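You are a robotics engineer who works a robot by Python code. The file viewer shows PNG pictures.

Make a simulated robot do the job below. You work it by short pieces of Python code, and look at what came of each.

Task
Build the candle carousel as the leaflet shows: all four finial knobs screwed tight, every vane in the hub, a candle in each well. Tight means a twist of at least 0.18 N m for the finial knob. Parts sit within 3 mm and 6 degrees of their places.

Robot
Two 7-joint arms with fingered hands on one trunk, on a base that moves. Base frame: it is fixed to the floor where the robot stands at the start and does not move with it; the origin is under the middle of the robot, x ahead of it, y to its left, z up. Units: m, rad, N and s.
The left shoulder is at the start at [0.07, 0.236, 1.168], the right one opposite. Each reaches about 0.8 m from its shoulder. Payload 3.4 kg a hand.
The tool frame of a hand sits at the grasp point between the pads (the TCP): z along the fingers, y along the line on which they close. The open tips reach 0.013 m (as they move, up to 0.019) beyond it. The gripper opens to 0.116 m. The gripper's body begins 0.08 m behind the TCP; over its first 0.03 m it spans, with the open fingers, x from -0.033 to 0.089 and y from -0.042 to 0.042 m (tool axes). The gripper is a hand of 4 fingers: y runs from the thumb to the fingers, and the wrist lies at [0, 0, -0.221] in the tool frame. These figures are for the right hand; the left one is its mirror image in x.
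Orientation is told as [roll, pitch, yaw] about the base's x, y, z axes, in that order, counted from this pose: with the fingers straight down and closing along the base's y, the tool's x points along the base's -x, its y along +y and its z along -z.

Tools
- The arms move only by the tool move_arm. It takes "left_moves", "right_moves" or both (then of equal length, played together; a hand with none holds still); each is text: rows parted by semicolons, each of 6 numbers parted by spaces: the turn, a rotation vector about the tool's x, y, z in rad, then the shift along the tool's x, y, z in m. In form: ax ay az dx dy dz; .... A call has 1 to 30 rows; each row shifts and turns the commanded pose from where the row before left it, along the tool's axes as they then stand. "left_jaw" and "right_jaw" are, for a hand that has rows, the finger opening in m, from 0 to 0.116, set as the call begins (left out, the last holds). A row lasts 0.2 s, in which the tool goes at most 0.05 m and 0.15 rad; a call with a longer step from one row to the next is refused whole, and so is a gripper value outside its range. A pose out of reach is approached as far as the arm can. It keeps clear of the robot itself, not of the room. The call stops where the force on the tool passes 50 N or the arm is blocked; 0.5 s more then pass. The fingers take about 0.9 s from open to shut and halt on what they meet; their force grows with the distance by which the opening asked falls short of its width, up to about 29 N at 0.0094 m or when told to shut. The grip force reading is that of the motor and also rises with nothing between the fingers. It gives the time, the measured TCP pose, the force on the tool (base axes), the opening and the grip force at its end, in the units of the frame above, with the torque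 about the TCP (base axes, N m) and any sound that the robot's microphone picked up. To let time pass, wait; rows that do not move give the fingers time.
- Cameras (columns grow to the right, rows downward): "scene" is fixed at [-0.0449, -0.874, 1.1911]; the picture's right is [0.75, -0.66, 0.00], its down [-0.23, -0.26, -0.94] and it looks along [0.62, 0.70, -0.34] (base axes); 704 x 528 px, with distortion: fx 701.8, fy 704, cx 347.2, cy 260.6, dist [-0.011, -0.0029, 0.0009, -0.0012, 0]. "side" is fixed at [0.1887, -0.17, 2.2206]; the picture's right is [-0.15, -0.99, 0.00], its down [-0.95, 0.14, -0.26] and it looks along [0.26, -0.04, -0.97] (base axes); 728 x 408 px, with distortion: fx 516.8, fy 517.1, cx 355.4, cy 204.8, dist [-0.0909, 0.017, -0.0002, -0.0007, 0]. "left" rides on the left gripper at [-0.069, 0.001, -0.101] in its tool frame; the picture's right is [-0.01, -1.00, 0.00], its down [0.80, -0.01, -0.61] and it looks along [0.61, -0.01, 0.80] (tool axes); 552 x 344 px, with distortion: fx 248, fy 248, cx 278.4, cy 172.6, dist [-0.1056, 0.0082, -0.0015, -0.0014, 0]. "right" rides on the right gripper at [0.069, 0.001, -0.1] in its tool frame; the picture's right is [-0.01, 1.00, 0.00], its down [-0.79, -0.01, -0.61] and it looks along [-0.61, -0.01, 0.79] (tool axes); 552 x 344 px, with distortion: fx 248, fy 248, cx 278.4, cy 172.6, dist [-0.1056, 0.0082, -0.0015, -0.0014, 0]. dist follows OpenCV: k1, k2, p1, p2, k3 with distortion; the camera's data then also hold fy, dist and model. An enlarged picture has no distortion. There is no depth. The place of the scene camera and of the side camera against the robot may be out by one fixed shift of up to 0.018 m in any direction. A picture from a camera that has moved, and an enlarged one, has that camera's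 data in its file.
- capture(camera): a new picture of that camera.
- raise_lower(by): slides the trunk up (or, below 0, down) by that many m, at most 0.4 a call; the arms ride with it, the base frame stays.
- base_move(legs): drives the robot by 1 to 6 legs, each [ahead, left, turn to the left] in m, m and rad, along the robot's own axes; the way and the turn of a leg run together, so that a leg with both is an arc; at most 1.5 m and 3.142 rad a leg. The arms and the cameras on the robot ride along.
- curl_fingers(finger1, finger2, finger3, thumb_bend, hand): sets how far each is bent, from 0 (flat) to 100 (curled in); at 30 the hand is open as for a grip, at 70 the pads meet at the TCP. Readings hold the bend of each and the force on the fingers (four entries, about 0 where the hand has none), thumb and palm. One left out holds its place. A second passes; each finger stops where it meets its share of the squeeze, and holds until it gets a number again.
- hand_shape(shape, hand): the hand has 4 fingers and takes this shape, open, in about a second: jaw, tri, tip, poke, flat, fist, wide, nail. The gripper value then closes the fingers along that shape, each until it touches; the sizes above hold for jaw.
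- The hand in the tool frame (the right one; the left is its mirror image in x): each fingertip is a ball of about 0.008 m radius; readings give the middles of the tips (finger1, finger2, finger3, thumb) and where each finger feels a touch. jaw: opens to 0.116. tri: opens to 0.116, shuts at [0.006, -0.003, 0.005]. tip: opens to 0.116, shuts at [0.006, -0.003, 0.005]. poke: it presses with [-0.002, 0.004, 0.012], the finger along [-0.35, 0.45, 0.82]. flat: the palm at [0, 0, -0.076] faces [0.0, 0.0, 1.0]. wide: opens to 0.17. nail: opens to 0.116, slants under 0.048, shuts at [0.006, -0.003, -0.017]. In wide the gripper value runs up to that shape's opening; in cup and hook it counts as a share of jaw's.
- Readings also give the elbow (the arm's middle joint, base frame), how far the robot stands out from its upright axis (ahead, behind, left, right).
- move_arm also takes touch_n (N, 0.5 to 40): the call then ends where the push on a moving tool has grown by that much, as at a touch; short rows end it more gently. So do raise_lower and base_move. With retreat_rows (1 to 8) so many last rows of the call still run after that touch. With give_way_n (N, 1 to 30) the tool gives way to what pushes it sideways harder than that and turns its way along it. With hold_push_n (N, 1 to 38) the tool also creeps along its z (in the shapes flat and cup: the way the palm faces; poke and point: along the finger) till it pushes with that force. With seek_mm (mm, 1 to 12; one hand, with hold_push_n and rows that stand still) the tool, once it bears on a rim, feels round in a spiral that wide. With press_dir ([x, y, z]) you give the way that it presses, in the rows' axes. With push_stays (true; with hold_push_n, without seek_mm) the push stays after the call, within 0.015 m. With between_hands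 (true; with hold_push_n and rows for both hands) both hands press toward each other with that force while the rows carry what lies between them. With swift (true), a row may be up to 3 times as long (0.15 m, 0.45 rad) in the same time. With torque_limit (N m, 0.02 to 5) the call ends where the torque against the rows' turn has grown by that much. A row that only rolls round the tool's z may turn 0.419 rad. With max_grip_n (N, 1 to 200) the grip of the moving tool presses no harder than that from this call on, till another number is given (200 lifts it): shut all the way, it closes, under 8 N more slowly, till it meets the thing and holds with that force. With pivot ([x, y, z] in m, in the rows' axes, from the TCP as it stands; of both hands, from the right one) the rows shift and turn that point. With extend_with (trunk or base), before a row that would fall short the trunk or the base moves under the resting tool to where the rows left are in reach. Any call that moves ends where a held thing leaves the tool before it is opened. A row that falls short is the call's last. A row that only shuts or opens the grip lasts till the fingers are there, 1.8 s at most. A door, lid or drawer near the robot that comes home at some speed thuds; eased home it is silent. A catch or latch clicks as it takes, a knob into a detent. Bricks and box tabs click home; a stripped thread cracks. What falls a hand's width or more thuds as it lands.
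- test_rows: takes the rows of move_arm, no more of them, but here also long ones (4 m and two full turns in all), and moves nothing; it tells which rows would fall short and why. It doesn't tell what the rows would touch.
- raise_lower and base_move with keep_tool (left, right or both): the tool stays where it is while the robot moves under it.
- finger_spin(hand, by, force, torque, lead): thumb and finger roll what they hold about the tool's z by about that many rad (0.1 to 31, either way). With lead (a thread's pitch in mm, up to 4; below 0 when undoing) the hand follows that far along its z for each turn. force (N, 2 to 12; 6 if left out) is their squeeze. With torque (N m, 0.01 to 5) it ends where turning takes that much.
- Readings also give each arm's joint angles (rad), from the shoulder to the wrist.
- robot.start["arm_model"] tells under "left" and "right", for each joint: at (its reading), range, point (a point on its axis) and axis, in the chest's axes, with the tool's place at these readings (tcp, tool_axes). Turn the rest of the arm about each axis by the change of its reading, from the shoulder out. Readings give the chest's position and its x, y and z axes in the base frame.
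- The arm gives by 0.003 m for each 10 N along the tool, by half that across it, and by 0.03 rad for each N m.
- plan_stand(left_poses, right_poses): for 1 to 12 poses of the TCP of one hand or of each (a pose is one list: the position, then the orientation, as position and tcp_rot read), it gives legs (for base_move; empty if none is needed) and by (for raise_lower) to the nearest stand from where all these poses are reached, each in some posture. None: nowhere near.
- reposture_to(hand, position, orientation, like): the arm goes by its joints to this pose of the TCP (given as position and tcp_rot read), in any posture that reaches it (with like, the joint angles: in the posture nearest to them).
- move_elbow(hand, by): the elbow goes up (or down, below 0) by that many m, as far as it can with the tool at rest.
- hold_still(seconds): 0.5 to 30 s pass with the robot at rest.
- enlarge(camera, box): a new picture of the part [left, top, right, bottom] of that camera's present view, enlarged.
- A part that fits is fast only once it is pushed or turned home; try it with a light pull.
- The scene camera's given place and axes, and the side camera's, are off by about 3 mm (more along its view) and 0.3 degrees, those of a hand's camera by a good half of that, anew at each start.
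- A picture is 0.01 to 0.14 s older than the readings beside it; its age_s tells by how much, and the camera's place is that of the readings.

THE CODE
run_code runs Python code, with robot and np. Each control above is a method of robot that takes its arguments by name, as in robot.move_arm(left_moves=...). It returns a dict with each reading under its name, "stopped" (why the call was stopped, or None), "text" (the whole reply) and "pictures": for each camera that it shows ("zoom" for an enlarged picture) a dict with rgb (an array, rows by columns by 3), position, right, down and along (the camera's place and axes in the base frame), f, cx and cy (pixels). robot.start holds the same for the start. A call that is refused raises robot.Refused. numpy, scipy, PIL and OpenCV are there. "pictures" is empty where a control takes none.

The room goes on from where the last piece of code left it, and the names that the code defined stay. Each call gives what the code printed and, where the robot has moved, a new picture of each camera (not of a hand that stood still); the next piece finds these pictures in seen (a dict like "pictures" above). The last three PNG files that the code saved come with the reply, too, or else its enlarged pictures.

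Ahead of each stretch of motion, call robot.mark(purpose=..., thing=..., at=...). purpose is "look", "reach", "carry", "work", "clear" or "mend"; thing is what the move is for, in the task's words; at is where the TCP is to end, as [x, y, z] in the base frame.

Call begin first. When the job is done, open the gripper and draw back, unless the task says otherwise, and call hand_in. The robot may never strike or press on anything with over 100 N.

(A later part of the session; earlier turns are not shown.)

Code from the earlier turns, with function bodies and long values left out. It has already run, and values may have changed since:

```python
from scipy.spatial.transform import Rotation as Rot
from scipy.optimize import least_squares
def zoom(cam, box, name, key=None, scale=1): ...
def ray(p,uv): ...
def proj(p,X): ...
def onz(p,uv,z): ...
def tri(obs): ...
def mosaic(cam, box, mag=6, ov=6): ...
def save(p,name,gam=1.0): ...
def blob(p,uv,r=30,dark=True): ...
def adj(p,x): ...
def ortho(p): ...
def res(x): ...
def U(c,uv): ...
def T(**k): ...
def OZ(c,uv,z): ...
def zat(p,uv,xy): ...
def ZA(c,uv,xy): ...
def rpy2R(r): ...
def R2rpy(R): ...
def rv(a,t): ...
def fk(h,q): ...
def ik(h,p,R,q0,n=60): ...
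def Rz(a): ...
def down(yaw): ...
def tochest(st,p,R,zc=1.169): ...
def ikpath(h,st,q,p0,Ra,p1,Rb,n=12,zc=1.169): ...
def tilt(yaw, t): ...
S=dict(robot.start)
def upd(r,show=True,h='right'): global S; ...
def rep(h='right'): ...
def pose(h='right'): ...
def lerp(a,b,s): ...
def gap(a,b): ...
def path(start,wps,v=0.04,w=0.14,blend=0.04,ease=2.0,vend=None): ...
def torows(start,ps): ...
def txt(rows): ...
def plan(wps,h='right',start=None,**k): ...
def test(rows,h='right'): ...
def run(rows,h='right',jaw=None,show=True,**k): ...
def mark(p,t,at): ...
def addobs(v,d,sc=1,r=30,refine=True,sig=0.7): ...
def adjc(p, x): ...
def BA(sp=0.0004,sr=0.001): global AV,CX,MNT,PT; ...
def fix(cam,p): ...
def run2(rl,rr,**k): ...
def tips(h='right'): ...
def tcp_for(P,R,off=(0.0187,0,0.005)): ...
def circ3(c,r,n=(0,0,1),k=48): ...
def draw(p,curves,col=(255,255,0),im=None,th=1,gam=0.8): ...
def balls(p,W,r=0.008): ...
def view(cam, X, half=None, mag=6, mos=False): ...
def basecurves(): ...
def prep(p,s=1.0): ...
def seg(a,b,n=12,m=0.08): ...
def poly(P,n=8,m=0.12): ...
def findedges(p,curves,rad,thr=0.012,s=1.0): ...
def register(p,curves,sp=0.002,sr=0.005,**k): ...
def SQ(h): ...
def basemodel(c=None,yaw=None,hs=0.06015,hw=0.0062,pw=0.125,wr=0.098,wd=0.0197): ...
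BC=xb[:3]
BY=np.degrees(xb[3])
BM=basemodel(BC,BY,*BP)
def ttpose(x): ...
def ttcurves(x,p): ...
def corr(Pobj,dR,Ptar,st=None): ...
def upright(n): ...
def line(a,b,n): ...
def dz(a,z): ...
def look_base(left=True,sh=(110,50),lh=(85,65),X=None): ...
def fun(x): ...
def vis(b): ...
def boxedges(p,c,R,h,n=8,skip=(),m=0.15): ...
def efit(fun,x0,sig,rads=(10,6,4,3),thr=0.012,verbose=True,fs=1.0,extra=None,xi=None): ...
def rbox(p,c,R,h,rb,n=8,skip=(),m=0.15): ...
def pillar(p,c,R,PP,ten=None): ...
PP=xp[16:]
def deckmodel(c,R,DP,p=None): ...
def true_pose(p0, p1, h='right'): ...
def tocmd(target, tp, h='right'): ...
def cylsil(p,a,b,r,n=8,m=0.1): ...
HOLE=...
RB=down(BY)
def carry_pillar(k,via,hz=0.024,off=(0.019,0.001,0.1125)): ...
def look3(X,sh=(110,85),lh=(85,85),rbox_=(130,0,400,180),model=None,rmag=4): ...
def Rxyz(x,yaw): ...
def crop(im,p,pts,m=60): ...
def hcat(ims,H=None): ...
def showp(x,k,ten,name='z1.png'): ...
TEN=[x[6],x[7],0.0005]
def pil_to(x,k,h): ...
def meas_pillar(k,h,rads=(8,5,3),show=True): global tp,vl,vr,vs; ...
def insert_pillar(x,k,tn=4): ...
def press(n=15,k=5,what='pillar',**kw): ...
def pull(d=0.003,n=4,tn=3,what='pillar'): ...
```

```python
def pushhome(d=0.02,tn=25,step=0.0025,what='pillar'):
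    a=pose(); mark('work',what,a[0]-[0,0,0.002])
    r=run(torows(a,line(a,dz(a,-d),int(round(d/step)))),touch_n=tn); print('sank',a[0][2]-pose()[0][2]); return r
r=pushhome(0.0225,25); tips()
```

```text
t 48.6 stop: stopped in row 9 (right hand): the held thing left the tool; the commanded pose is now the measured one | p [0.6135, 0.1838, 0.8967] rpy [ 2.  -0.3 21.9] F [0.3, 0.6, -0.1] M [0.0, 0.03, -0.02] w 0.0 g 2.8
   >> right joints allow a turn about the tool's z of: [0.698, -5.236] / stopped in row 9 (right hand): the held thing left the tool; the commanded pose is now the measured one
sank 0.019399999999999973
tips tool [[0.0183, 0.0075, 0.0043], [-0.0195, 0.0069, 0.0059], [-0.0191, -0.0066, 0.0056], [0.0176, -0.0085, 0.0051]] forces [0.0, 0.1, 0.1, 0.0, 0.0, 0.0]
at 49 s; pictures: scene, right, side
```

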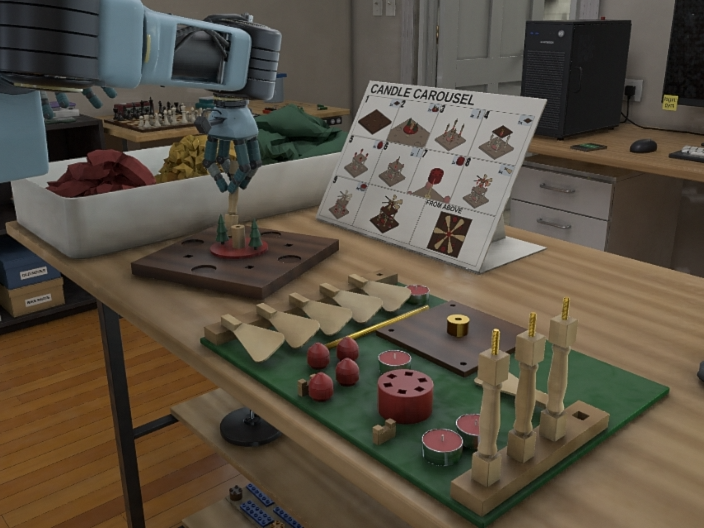

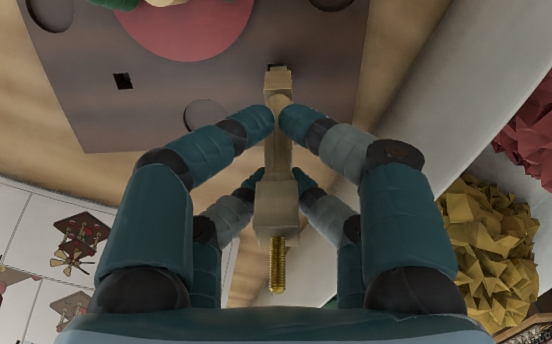

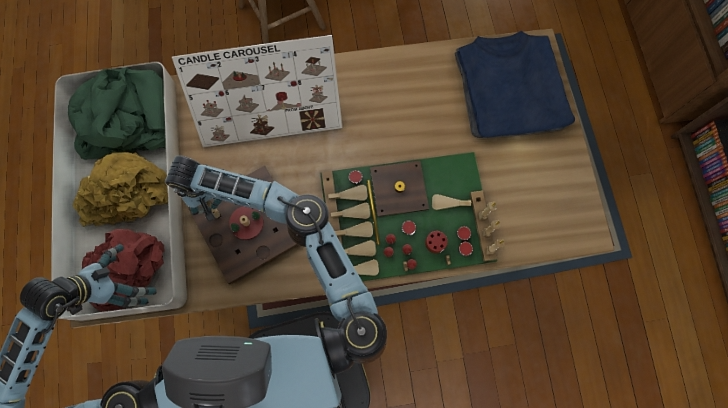

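```python
vs,vl,vr,tp=look3(BC+[0,0,0.04],rbox_=(130,0,400,310))
k='C'
save(hcat([crop(draw(p,[]),p,[HOLE[k],HOLE[k]+[0,0,0.16]],170) for p in(vs,vl)],900),'z1.png')
save(draw(vr,BM),'z2.png')
```

```text
fit n 61 med|r| 0.39 inl 0.8 x [ 0.0023  0.0007 -0.0002  0.0022  0.0004  0.0049] sd [0.0007 0.0006 0.0003 0.0027 0.0032 0.0012]
at 49 s; pictures: z1.png, z2.png
```

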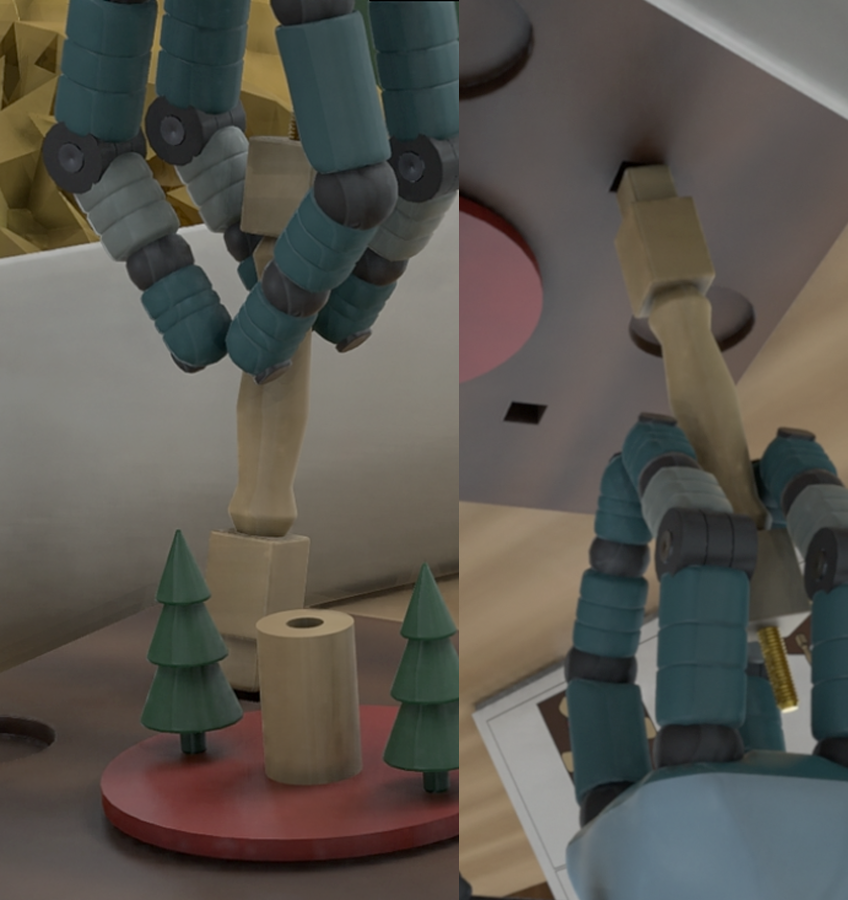

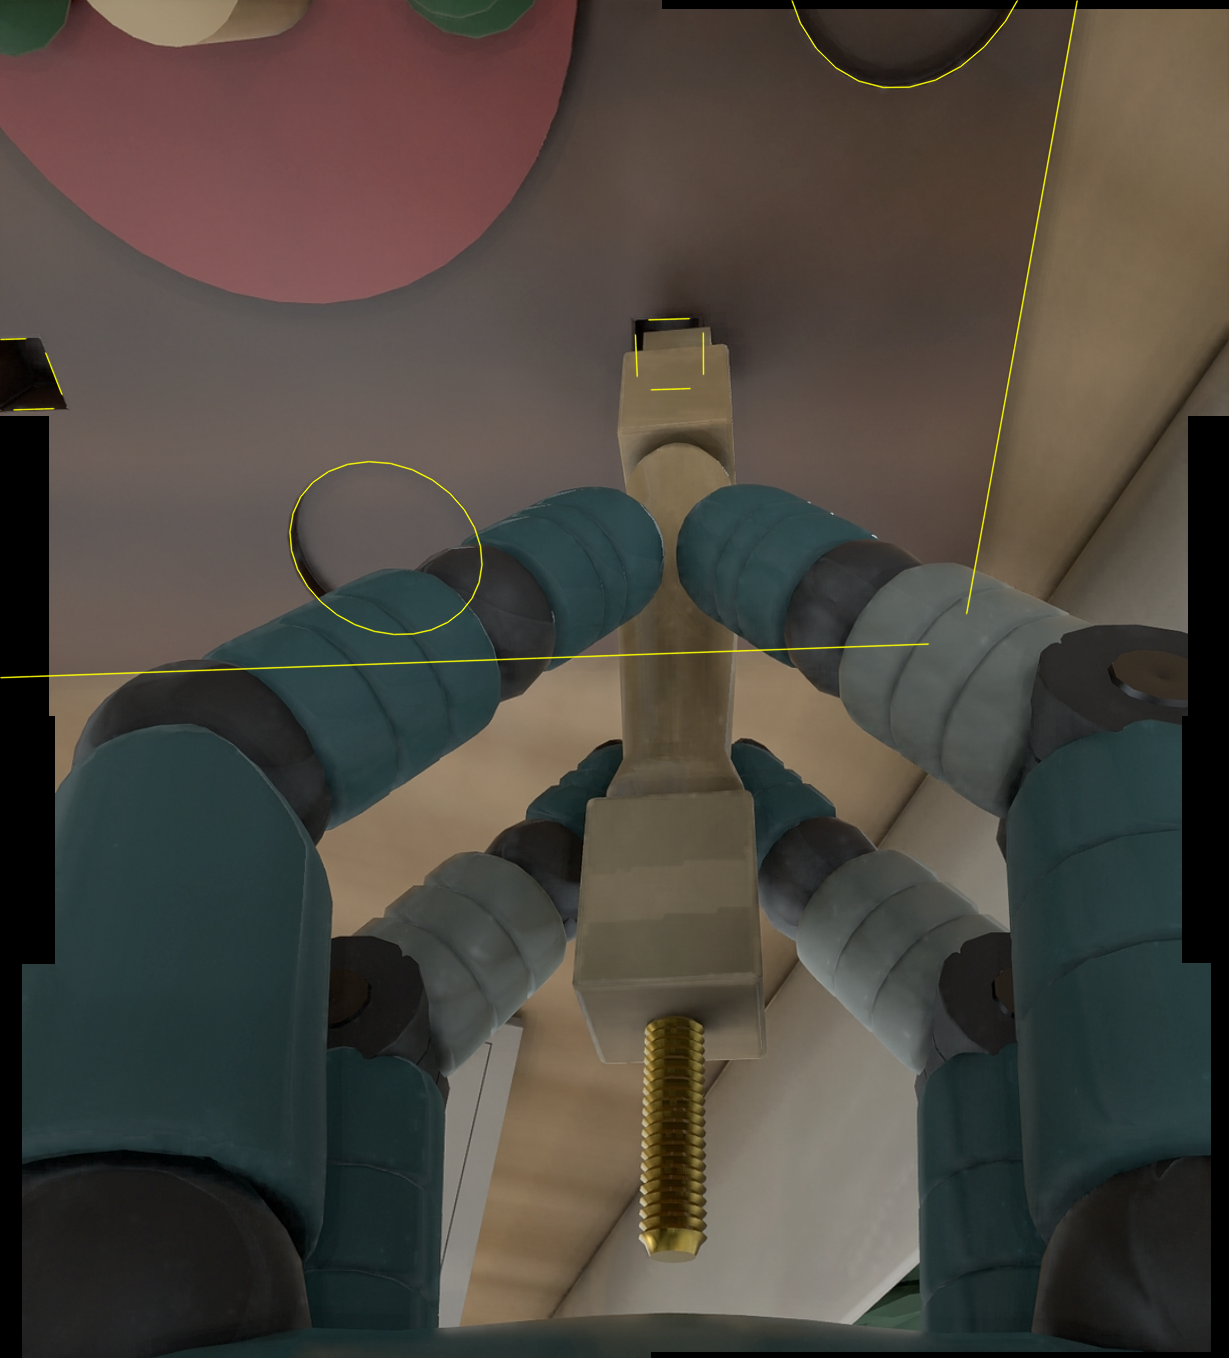

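```python
# first guess from hand-picked points in the right view and the left view
uvl=proj(vl,[HOLE['C'],HOLE['C']+[0,0,0.16]]); x0l,y0l=np.maximum(uvl.min(0)-170,0).astype(int); hl=crop(vl['rgb'],vl,[HOLE['C'],HOLE['C']+[0,0,0.16]],170).shape
sl=hl[0]/900; L=lambda u,v:(x0l+(u-459)*sl,y0l+v*sl)
st_,e=tri([(vl,L(789,708)),(vr,(672,1254))]); print('stud top',st_,e)
bot=HOLE['C']+[0.001,0.002,0.0005]
n=(st_-bot)/np.linalg.norm(st_-bot); print(np.linalg.norm(st_-bot),n)
rvx=Rot.from_matrix(upright(n).T).as_rotvec()
x=efit(lambda x:[(p,pillar(p,x[:3],Rxyz(x[3:],BY),PP,TEN)) for p in(vs,vl,vr)],np.r_[st_-n*0.141,rvx[:2],0.05],[0.003]*3+[0.03]*2+[0.1],rads=(16,10,6,4,3),thr=0.008)
R=Rxyz(x[3:],BY); print('tip',1000*Rz(np.radians(BY)).T@(x[:3]-R[:,2]*TEN[1]-HOLE['C']),np.degrees(x[3:]),'axis in base axes',Rz(np.radians(BY)).T@R[:,2])
for s_ in (0.07,0.08,0.09,0.1,0.11,0.12,0.141): print(s_,tp[1].T@(x[:3]+R[:,2]*s_-tp[0]))
print('corners',1000*(np.array([x[:3]+R@(q+[0,0,-TEN[1]]) for q in SQ(0.006)[:4]])-HOLE['C'])@Rz(np.radians(BY)))
showp(x,'C',TEN); save(draw(vr,pillar(vr,x[:3],R,PP,TEN))[250:,400:950],'z2.png')
```

```text
stud top [0.63   0.1869 0.9523] [0. 0.]
0.15435349995572095 [0.2017 0.0358 0.9788]
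fit n 265 med|r| 0.53 inl 0.83 x [ 0.6003  0.1818  0.8144 -0.0365  0.2106  0.0805] sd [0.0001 0.0001 0.0001 0.0006 0.0008 0.0056]
tip [0.6342 1.9131 1.7521] [-2.089  12.0646  4.612 ] axis in base axes [ 0.207  -0.0463  0.9773]
0.07 [ 0.001  -0.0009  0.0137]
0.08 [-0.0011 -0.001   0.0039]
0.09 [-0.0033 -0.0011 -0.0059]
0.1 [-0.0054 -0.0012 -0.0156]
0.11 [-0.0075 -0.0013 -0.0254]
0.12 [-0.0096 -0.0014 -0.0352]
0.141 [-0.0141 -0.0015 -0.0557]
corners [[ 6.0445  8.3957  0.9132]
 [-5.6622  7.374   3.3441]
 [-4.7762 -4.5696  2.5909]
 [ 6.9305 -3.5478  0.16  ]]
at 49 s; pictures: z1.png, z2.png
```

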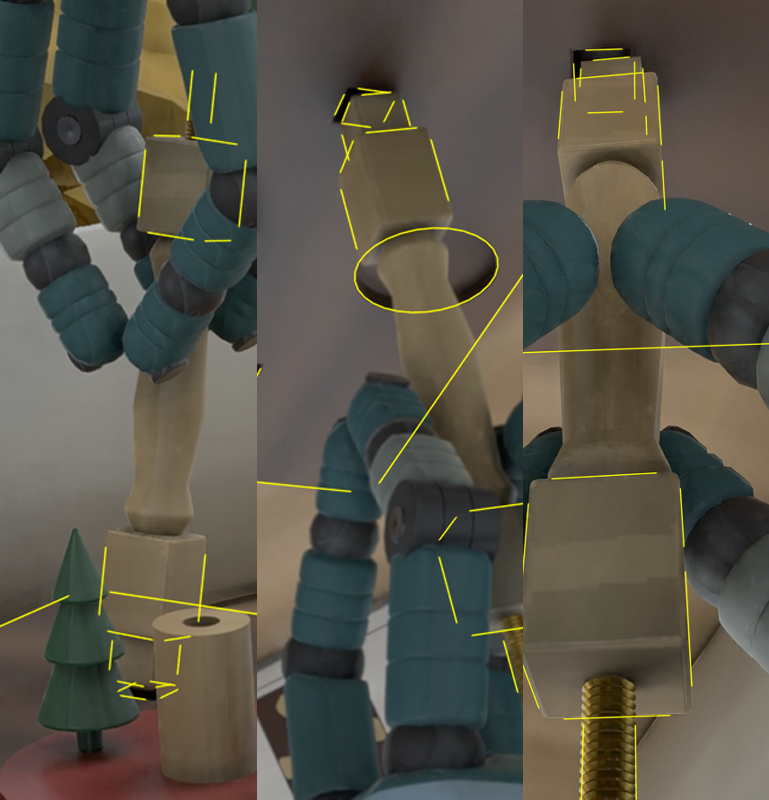

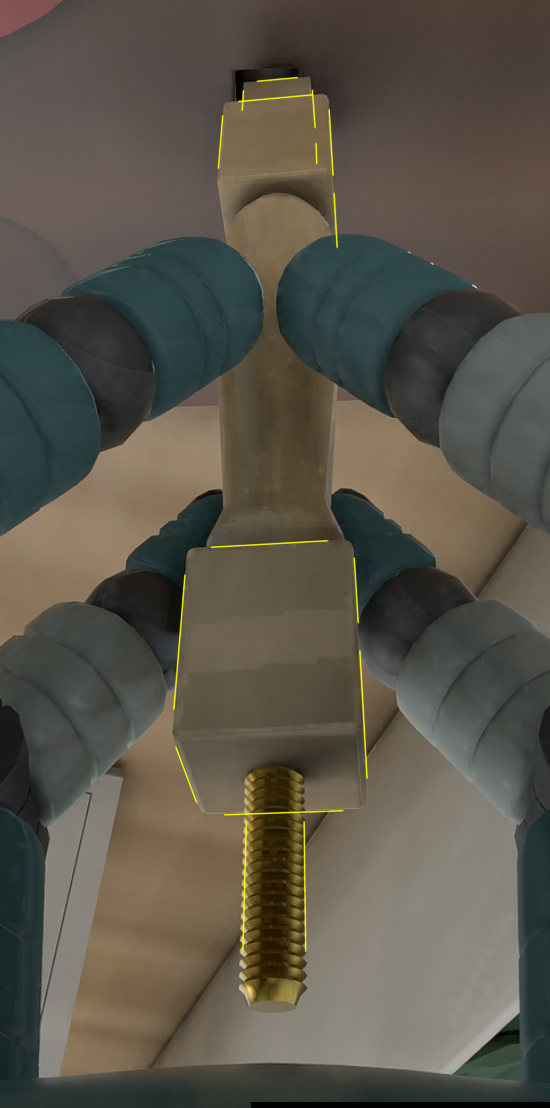

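```python
AB=Rz(np.radians(BY))
print('tcp now in base axes',AB.T@(tp[0]-HOLE['C']))
t=tocmd((HOLE['C']+AB@[0.009,0.0019,0.0757+0.005],RB),tp)
a=pose(); ps=line(a,t,5)+line(t,dz(t,-0.010),7)
mark('mend','pillar',t[0]-[0,0,0.005])
r=run(torows(a,ps),touch_n=2.5); tips(); print(t[0])
```

```text
tcp now in base axes [ 0.0186 -0.0015  0.0958]
t 51.4 stop: None | p [0.6037, 0.1818, 0.8721] rpy [ 0.   0.2 22.2] F [0.0, -0.5, 1.9] M [-0.04, 0.0, 0.0] w 0.0 g 28.9
   >> right joints allow a turn about the tool's z of: [0.698, -5.236]
tips tool [[0.0193, 0.0049, 0.004], [-0.0188, 0.005, 0.0047], [-0.0192, -0.0038, 0.0053], [0.0185, -0.0057, 0.0023]] forces [0.0, 0.0, 0.2, 0.0, 0.1, 2.2]
[0.6034 0.1833 0.8816]
at 51 s; pictures: scene, right, side
```

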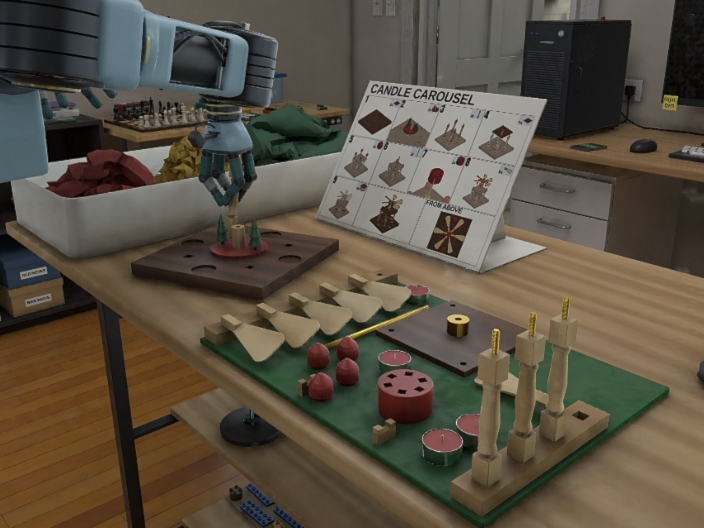

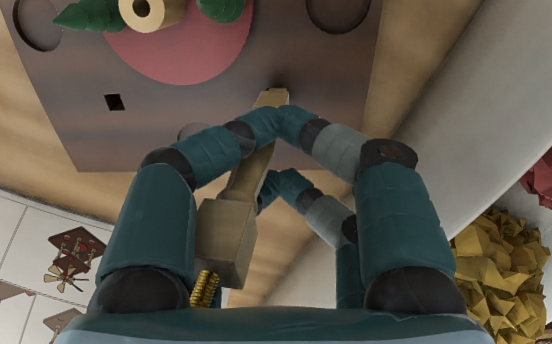

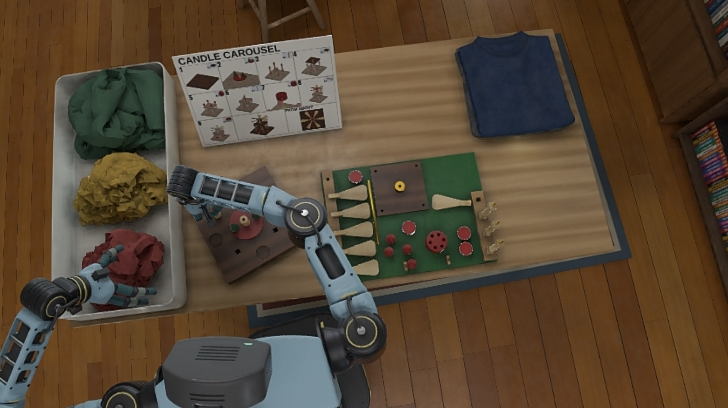

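```python
vs,vl,vr,tp=look3(BC+[0,0,0.04],rbox_=(90,0,400,320))
k='C'
save(hcat([crop(draw(p,[]),p,[HOLE[k],HOLE[k]+[0,0,0.16]],170) for p in(vs,vl)],900),'z1.png')
save(draw(vr,BM),'z2.png')
```

```text
fit n 88 med|r| 0.43 inl 0.86 x [ 0.002   0.0005 -0.0007  0.0031 -0.0023  0.0028] sd [0.0004 0.0004 0.0003 0.0018 0.0023 0.0009]
at 51 s; pictures: z1.png, z2.png
```

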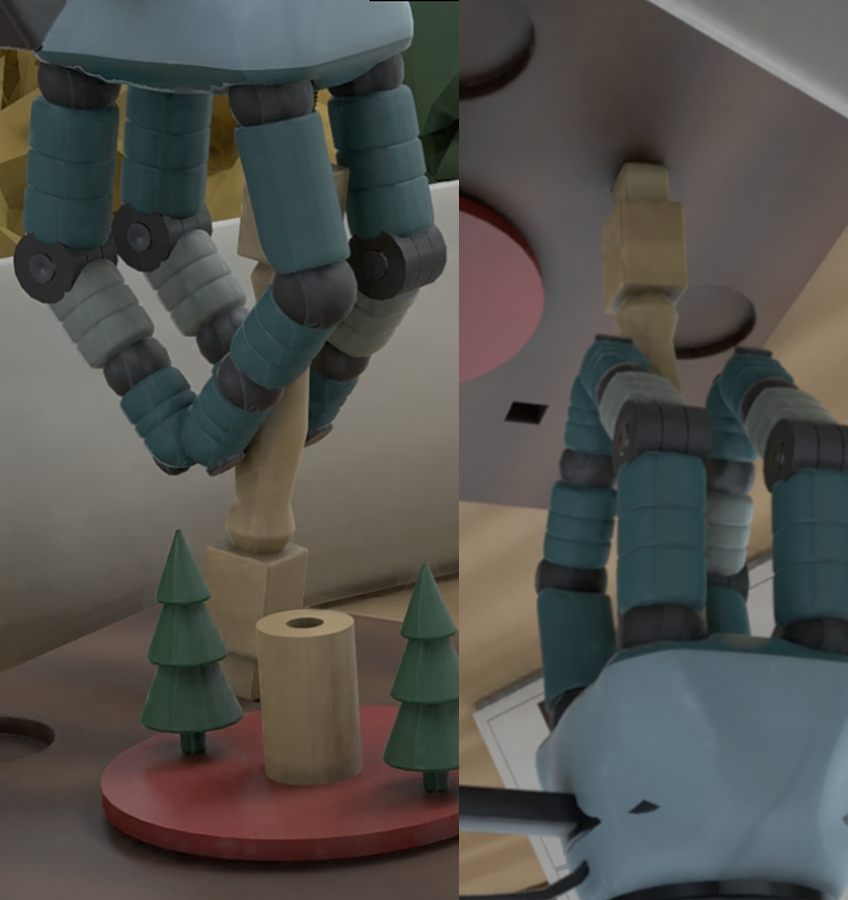

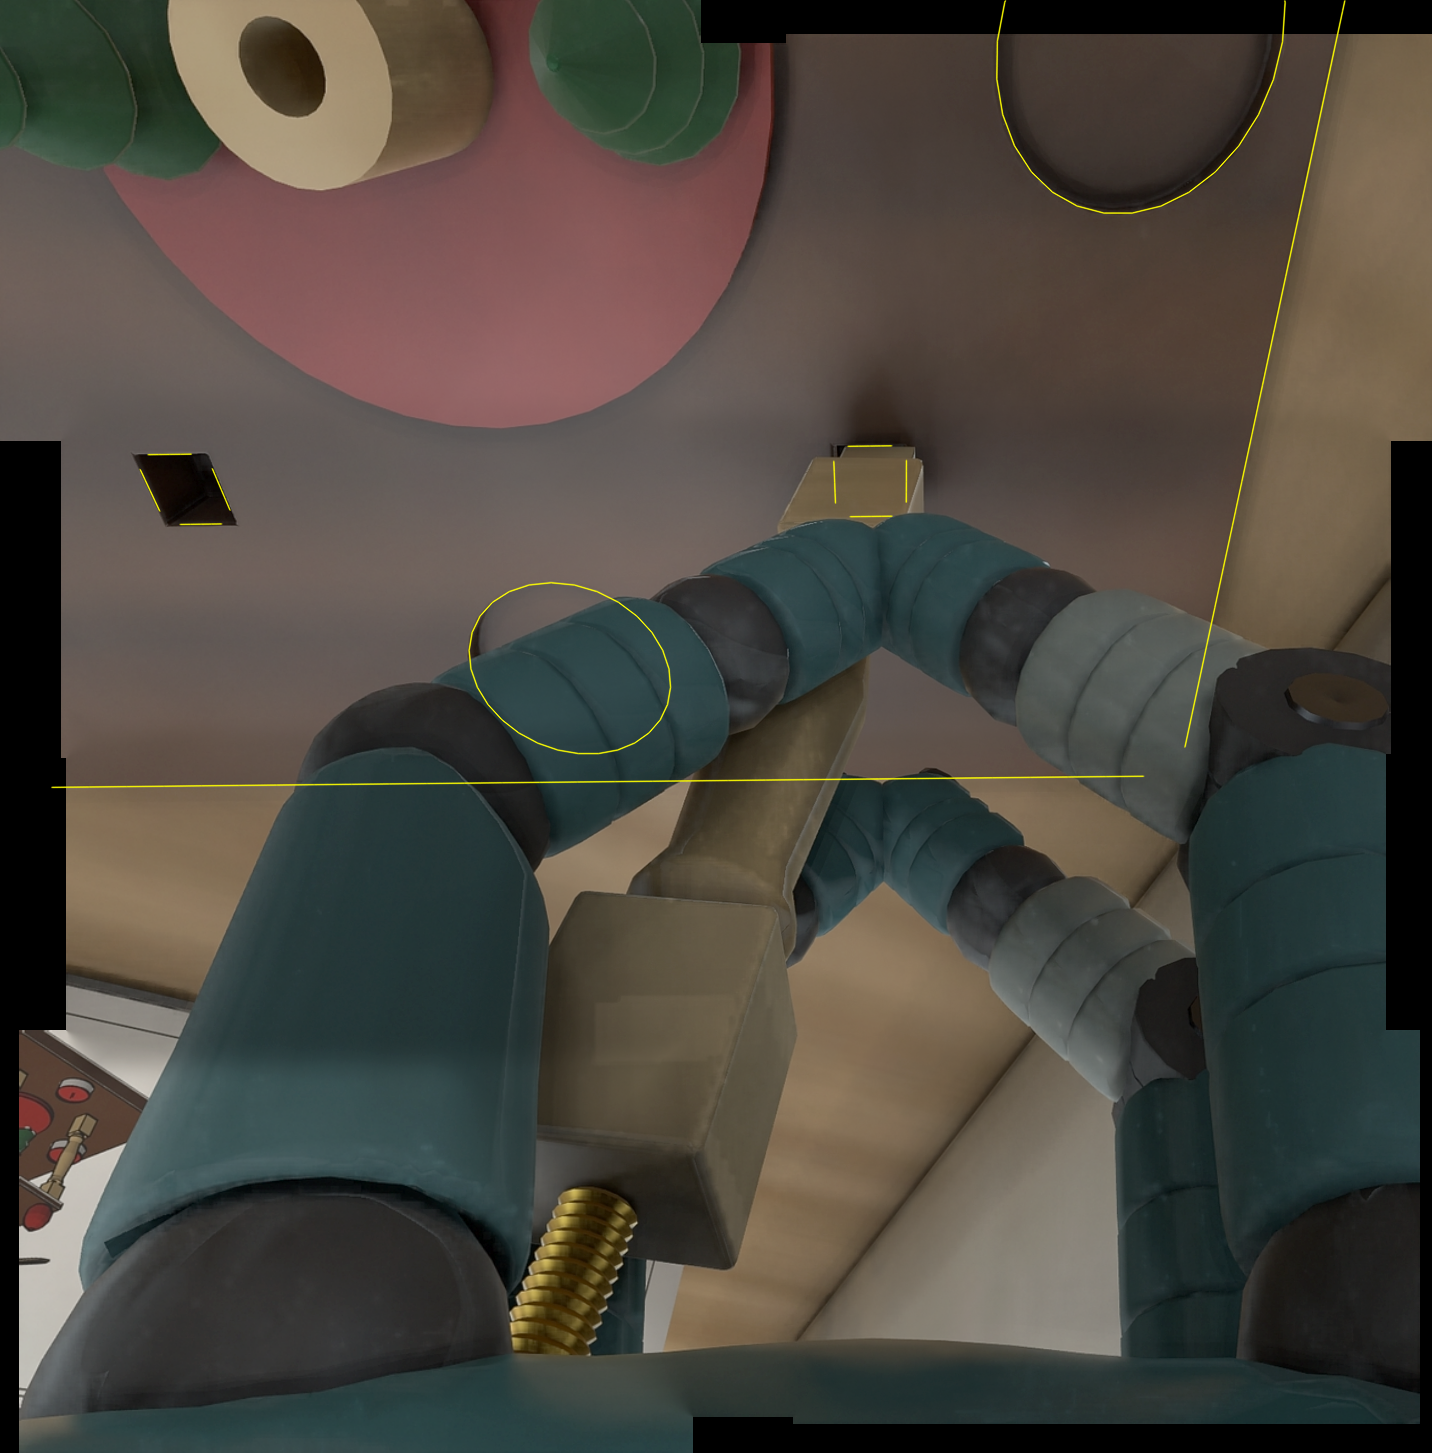

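```python
h=0.0087
pts=[((-h,h,0.1202),(697,1155)),((h,h,0.1202),(733,1268)),((-h,-h,0.0976),(583,892)),((-h,h,0.0976),(778,907)),((-h,-h,0.0003),(815,459)),((-h,h,0.0003),(922,459)),((-0.006,0.006,-0.0122),(914,447))]
s=least_squares(lambda x:np.r_[np.concatenate([proj(vr,x[:3]+Rxyz(x[3:],BY)@np.array(q))[0]-uv for q,uv in pts]),(x[2]-HOLE['C'][2]-0.012)/0.0003],np.r_[HOLE['C']+[0,0,0.012],0,0,0],x_scale=0.01); print(s.x,s.fun.round(1))
x=efit(lambda x:[(p,pillar(p,x[:3],Rxyz(x[3:],BY),PP,TEN)) for p in(vs,vl,vr)],s.x,[0.003]*3+[0.03]*2+[0.1],rads=(8,6,4,3),thr=0.008)
def prep_report(x,k):
    R=Rxyz(x[3:],BY); print('tip',1000*AB.T@(x[:3]-R[:,2]*TEN[1]-HOLE[k]),np.degrees(x[3:]),'axis in base axes',AB.T@R[:,2])
    for s_ in (0.05,0.06,0.07,0.141): print(s_,tp[1].T@(x[:3]+R[:,2]*s_-tp[0]))
    print('corners',1000*(np.array([x[:3]+R@(q+[0,0,-TEN[1]]) for q in SQ(0.006)[:4]])-HOLE[k])@AB)
prep_report(x,'C'); showp(x,'C',TEN); save(draw(vr,pillar(vr,x[:3],Rxyz(x[3:],BY),PP,TEN))[350:,400:1050],'z2.png')
```

```text
[0.5981 0.1796 0.8125 0.1305 0.1066 0.0305] [ 0.5 -2.1  0.5  1.7  0.3 -0.5 -1.5  1.6 -0.6 -1.  -0.5  0.9  1.3 -0.6 -0.6]
fit n 251 med|r| 0.99 inl 0.67 x [0.5981 0.1794 0.8129 0.1319 0.1017 0.0299] sd [0.0001 0.0001 0.0001 0.0006 0.0009 0.0057]
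tip [-0.2947  1.9717  0.1884] [7.556  5.8286 1.7158] axis in base axes [ 0.0435 -0.16    0.9862]
0.05 [ 0.0062 -0.0081  0.0094]
0.06 [ 0.0058 -0.0097 -0.0005]
0.07 [ 0.0054 -0.0113 -0.0104]
0.141 [ 0.0022 -0.0225 -0.0804]
corners [[ 5.539   8.0894  0.9233]
 [-6.4454  7.6927  1.3878]
 [-6.1285 -4.1461 -0.5466]
 [ 5.8559 -3.7494 -1.0111]]
at 51 s; pictures: z1.png, z2.png
```

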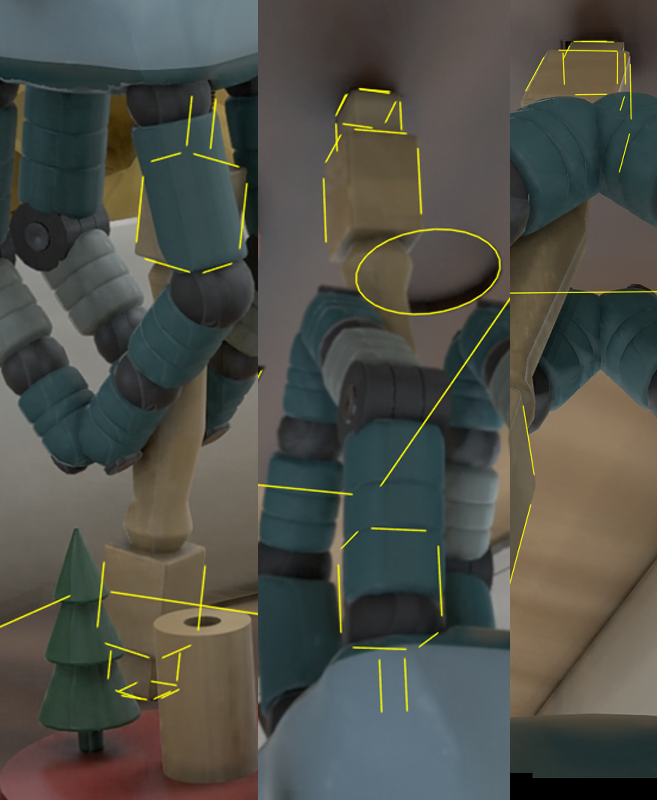

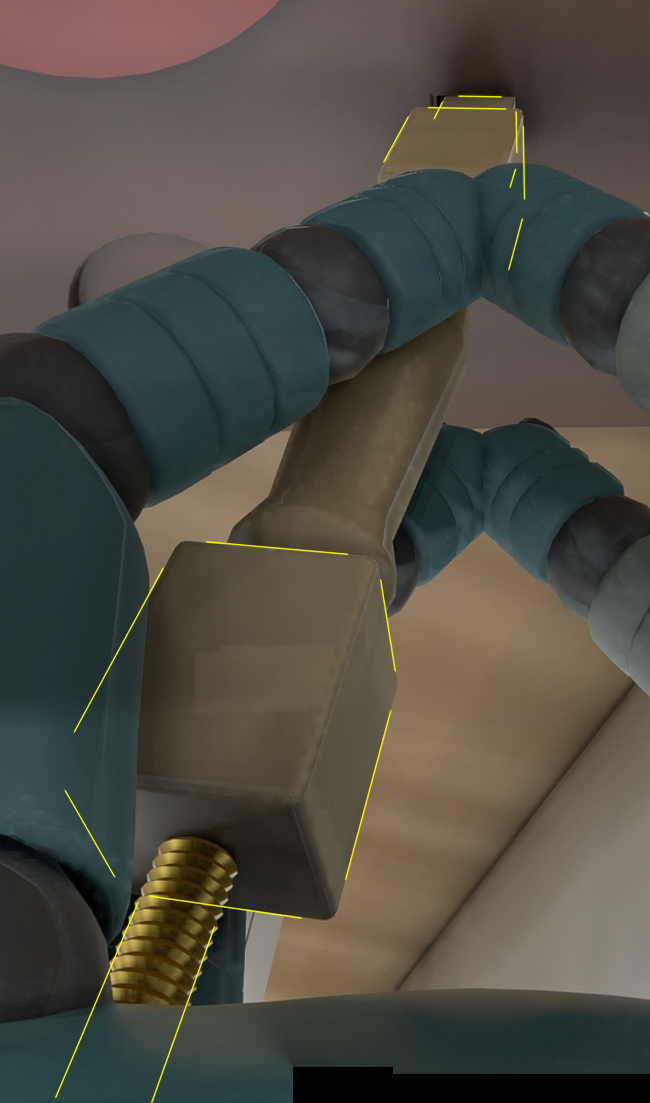

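```python
mark('mend','pillar',pose()[0])
r=upd(robot.curl_fingers(finger1=60,thumb_bend=52,hand='right')); tips()
def rotbetween(a,b):
    a=a/np.linalg.norm(a); b=b/np.linalg.norm(b); c=np.cross(a,b); s=np.linalg.norm(c); return rv(c,np.arctan2(s,a@b)) if s>1e-9 else np.eye(3)
if S['right_finger forces'][5]>0.8:
    Tt=np.array([0.002,-0.0225,-0.079]); Q=rotbetween(np.array([0.0172,0.0125,0.085]),np.array([0.0038,0.0136,0.085]))
    a=pose(); Tw=a[0]+a[1]@Tt
    ps=[]
    for s_ in (0.1,0.27,0.5,0.73,0.9,1.0):
        R=a[1]@Rot.from_rotvec(s_*Rot.from_matrix(Q).as_rotvec()).as_matrix(); ps.append((Tw-R@Tt-[0,0,0.0008*s_],R))
    mark('mend','pillar',ps[-1][0])
    r=run(torows(a,ps),hold_push_n=3.5); tips()
```

```text
t 52.4 stop: None | p [0.6039, 0.1821, 0.8719] rpy [ 0.   0.2 22.2] F [1.5, -0.1, 2.1] M [0.0, -0.02, -0.03] w 0.0416 g 1.5
tips tool [[0.019, 0.0223, 0.0058], [-0.0188, 0.005, 0.0047], [-0.0192, -0.0038, 0.0053], [0.0172, -0.0353, 0.0054]] forces [0.0, 0.0, 0.2, 0.0, 0.1, 2.3]
t 54.2 stop: None | p [0.6138, 0.1858, 0.874] rpy [ 0.7 -8.3 20.5] F [0.6, -1.0, 4.2] M [-0.07, 0.03, 0.04] w 0.042 g 2.4
   >> right joints allow a turn about the tool's z of: [0.524, -5.411]
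tips tool [[0.0185, 0.0231, 0.0057], [-0.0188, 0.005, 0.0047], [-0.0192, -0.0038, 0.0053], [0.0172, -0.0353, 0.0054]] forces [0.0, 0.1, 0.0, 0.0, 0.1, 4.1]
at 54 s; pictures: scene, right, side
```

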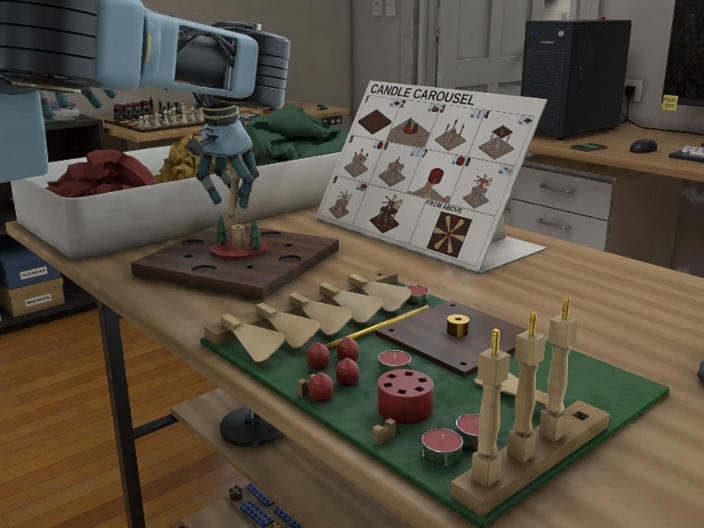

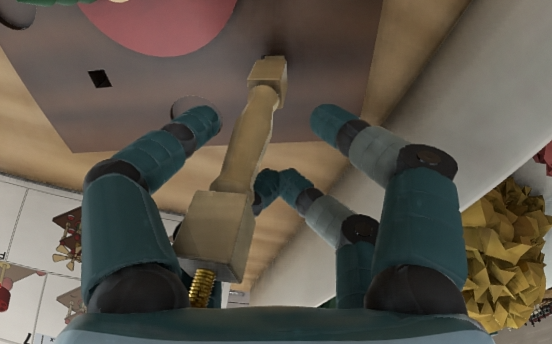

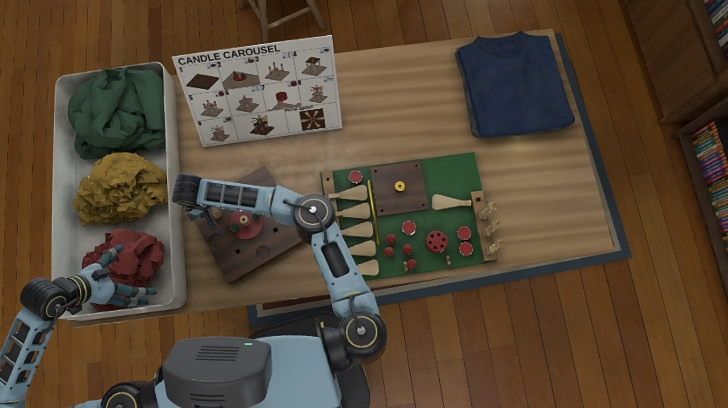

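```python
vs,vl,vr,tp=look3(BC+[0,0,0.04],rbox_=(90,0,400,320))
x=efit(lambda x:[(p,pillar(p,x[:3],Rxyz(x[3:],BY),PP,TEN)) for p in(vs,vl)],x,[0.003]*3+[0.03]*2+[0.02],rads=(10,6,4,3),thr=0.008)
x=efit(lambda x:[(p,pillar(p,x[:3],Rxyz(x[3:],BY),PP,TEN)) for p in(vs,vl,vr)],x,[0.003]*3+[0.03]*2+[0.1],rads=(12,8,6,4,3),thr=0.008)
prep_report(x,'C'); showp(x,'C',TEN)
W=tp[0]+np.array(S['right_fingertips'])@tp[1].T
save(draw(vr,pillar(vr,x[:3],Rxyz(x[3:],BY),PP,TEN)+balls(vr,W))[300:,300:1250],'z2.png')
```

```text
fit n 70 med|r| 0.51 inl 0.76 x [ 0.0014  0.     -0.001   0.0028 -0.0022  0.0031] sd [0.0004 0.0006 0.0003 0.0024 0.0025 0.0017]
fit n 131 med|r| 0.6 inl 0.79 x [0.5992 0.1804 0.8135 0.1418 0.0902 0.0556] sd [0.0001 0.0001 0.0001 0.0021 0.0015 0.0124]
fit n 211 med|r| 0.85 inl 0.74 x [0.5998 0.1796 0.8129 0.1344 0.0884 0.0305] sd [0.0001 0.0001 0.     0.0006 0.0011 0.0057]
tip [1.4708 1.3923 0.1315] [7.7034 5.0667 1.748 ] axis in base axes [ 0.0303 -0.1573  0.9871]
0.05 [ 0.0166 -0.0088  0.0085]
0.06 [ 0.0148 -0.0102 -0.0012]
0.07 [ 0.013  -0.0116 -0.0109]
0.141 [ 0.0002 -0.0218 -0.08  ]
corners [[ 7.2972  7.5095  0.9276]
 [-4.6926  7.1192  1.2336]
 [-4.3555 -4.7249 -0.6647]
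 [ 7.6343 -4.3347 -0.9707]]
at 54 s; pictures: z1.png, z2.png
```

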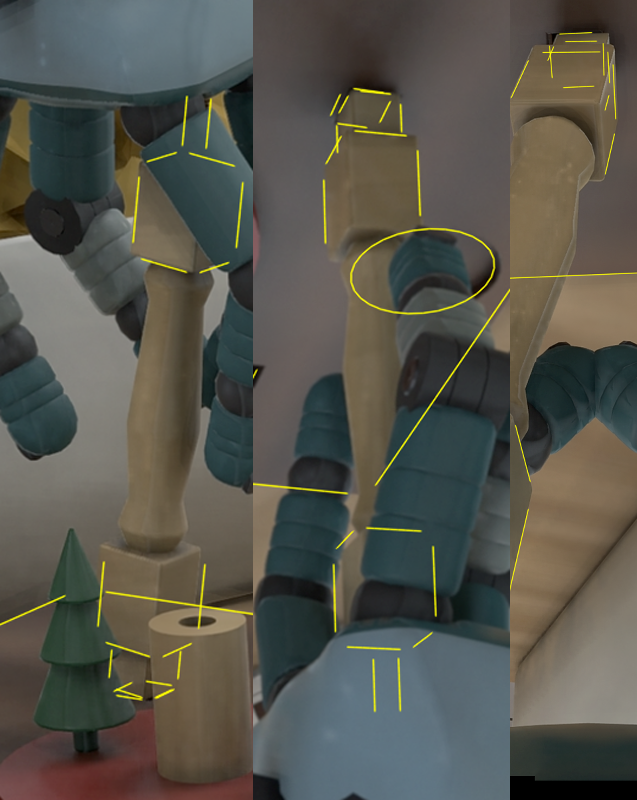

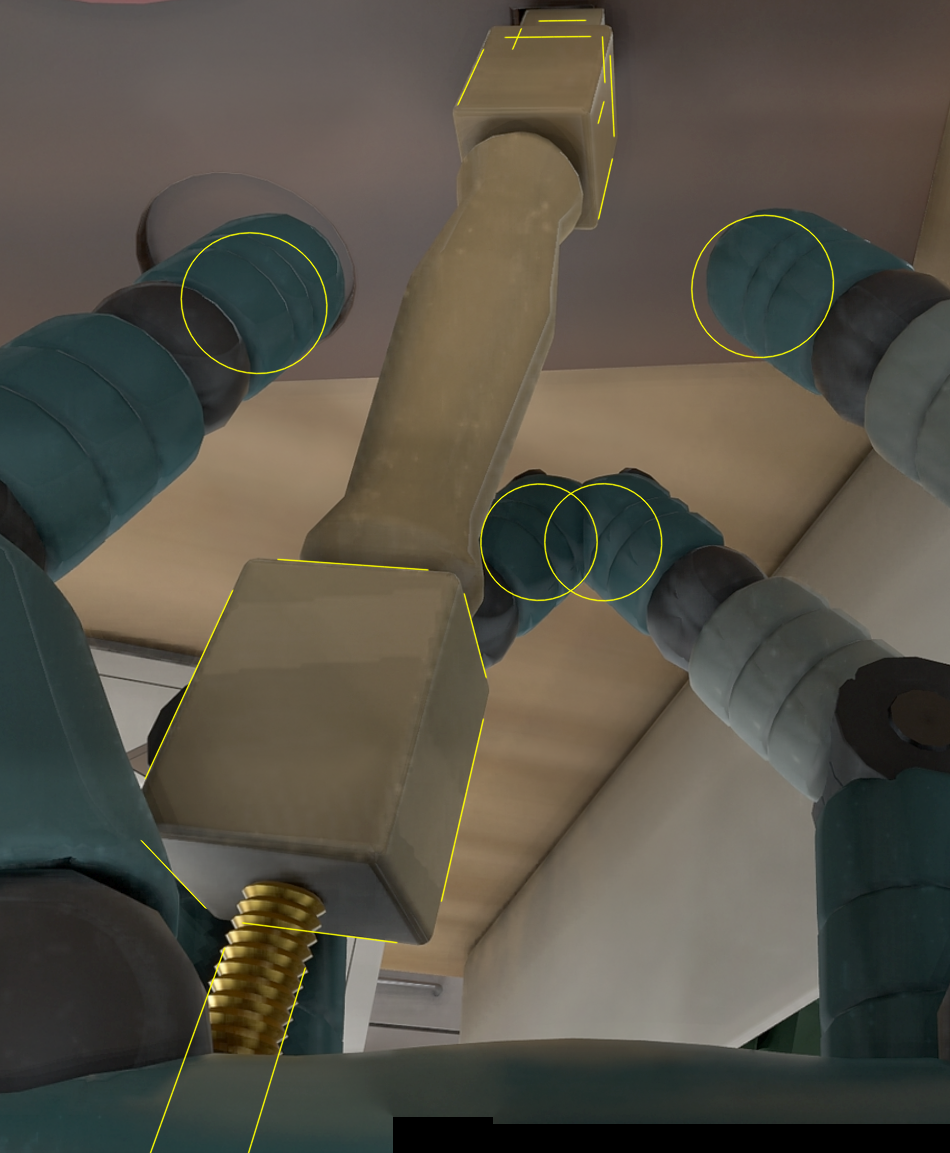

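```python
a=pose(); Tw=a[0]+a[1]@Tt; R=a[1]@rv([0,1,0],np.radians(-0.8))
mark('mend','pillar',Tw-R@Tt)
r=run(torows(a,[(Tw-R@Tt,R)]),max_grip_n=12)
r=upd(robot.curl_fingers(finger1=80,thumb_bend=72,hand='right')); tips(); print(S.get('right_touch'))
```

```text
t 54.8 stop: None | p [0.6161, 0.1876, 0.8734] rpy [ 0.6 -9.3 20.7] F [0.0, -1.2, 5.0] M [-0.06, 0.02, 0.02] w 0.042 g 2.1
   >> right joints allow a turn about the tool's z of: [0.524, -5.411]
t 56.1 stop: None | p [0.6155, 0.1873, 0.8722] rpy [ 0.7 -9.4 20.7] F [-0.3, 0.1, -1.0] M [-0.01, 0.0, -0.02] w 0.0002 g 0.1
tips tool [[0.019, 0.0015, -0.0023], [-0.0186, 0.0039, 0.0037], [-0.0193, -0.003, 0.0031], [0.0177, -0.0086, 0.0052]] forces [0.0, 0.0, 0.0, 0.0, 0.0, 0.0]
None
at 56 s; pictures: scene, right, side
```

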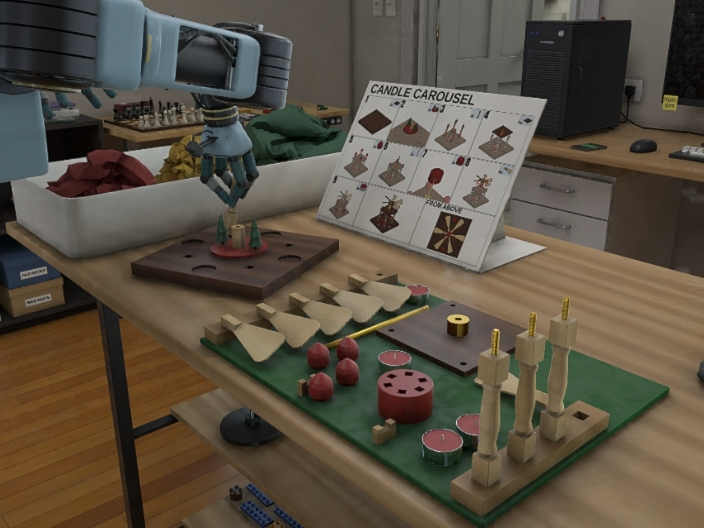

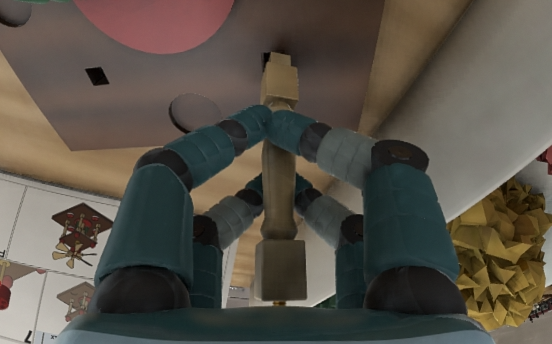

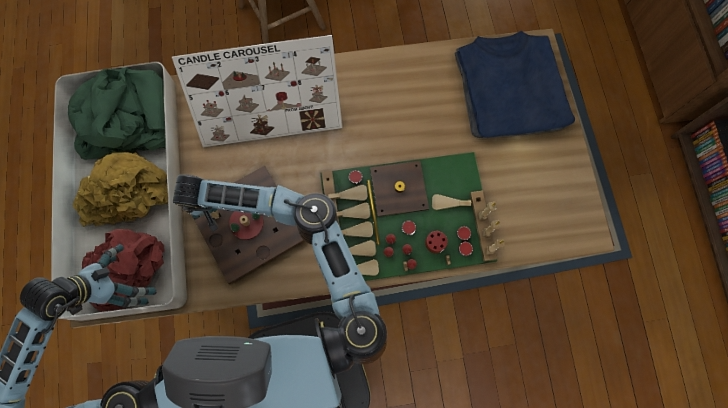

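```python
vs,vl,vr,tp=look3(BC+[0,0,0.04],rbox_=(90,0,400,320))
k='C'
save(hcat([crop(draw(p,[]),p,[HOLE[k],HOLE[k]+[0,0,0.16]],170) for p in(vs,vl)],900),'z1.png')
save(draw(vr,BM),'z2.png')
```

```text
fit n 73 med|r| 0.46 inl 0.78 x [ 0.0019  0.0003 -0.0016  0.0023 -0.0021  0.002 ] sd [0.0004 0.0005 0.0003 0.0021 0.0024 0.0014]
at 56 s; pictures: z1.png, z2.png
```

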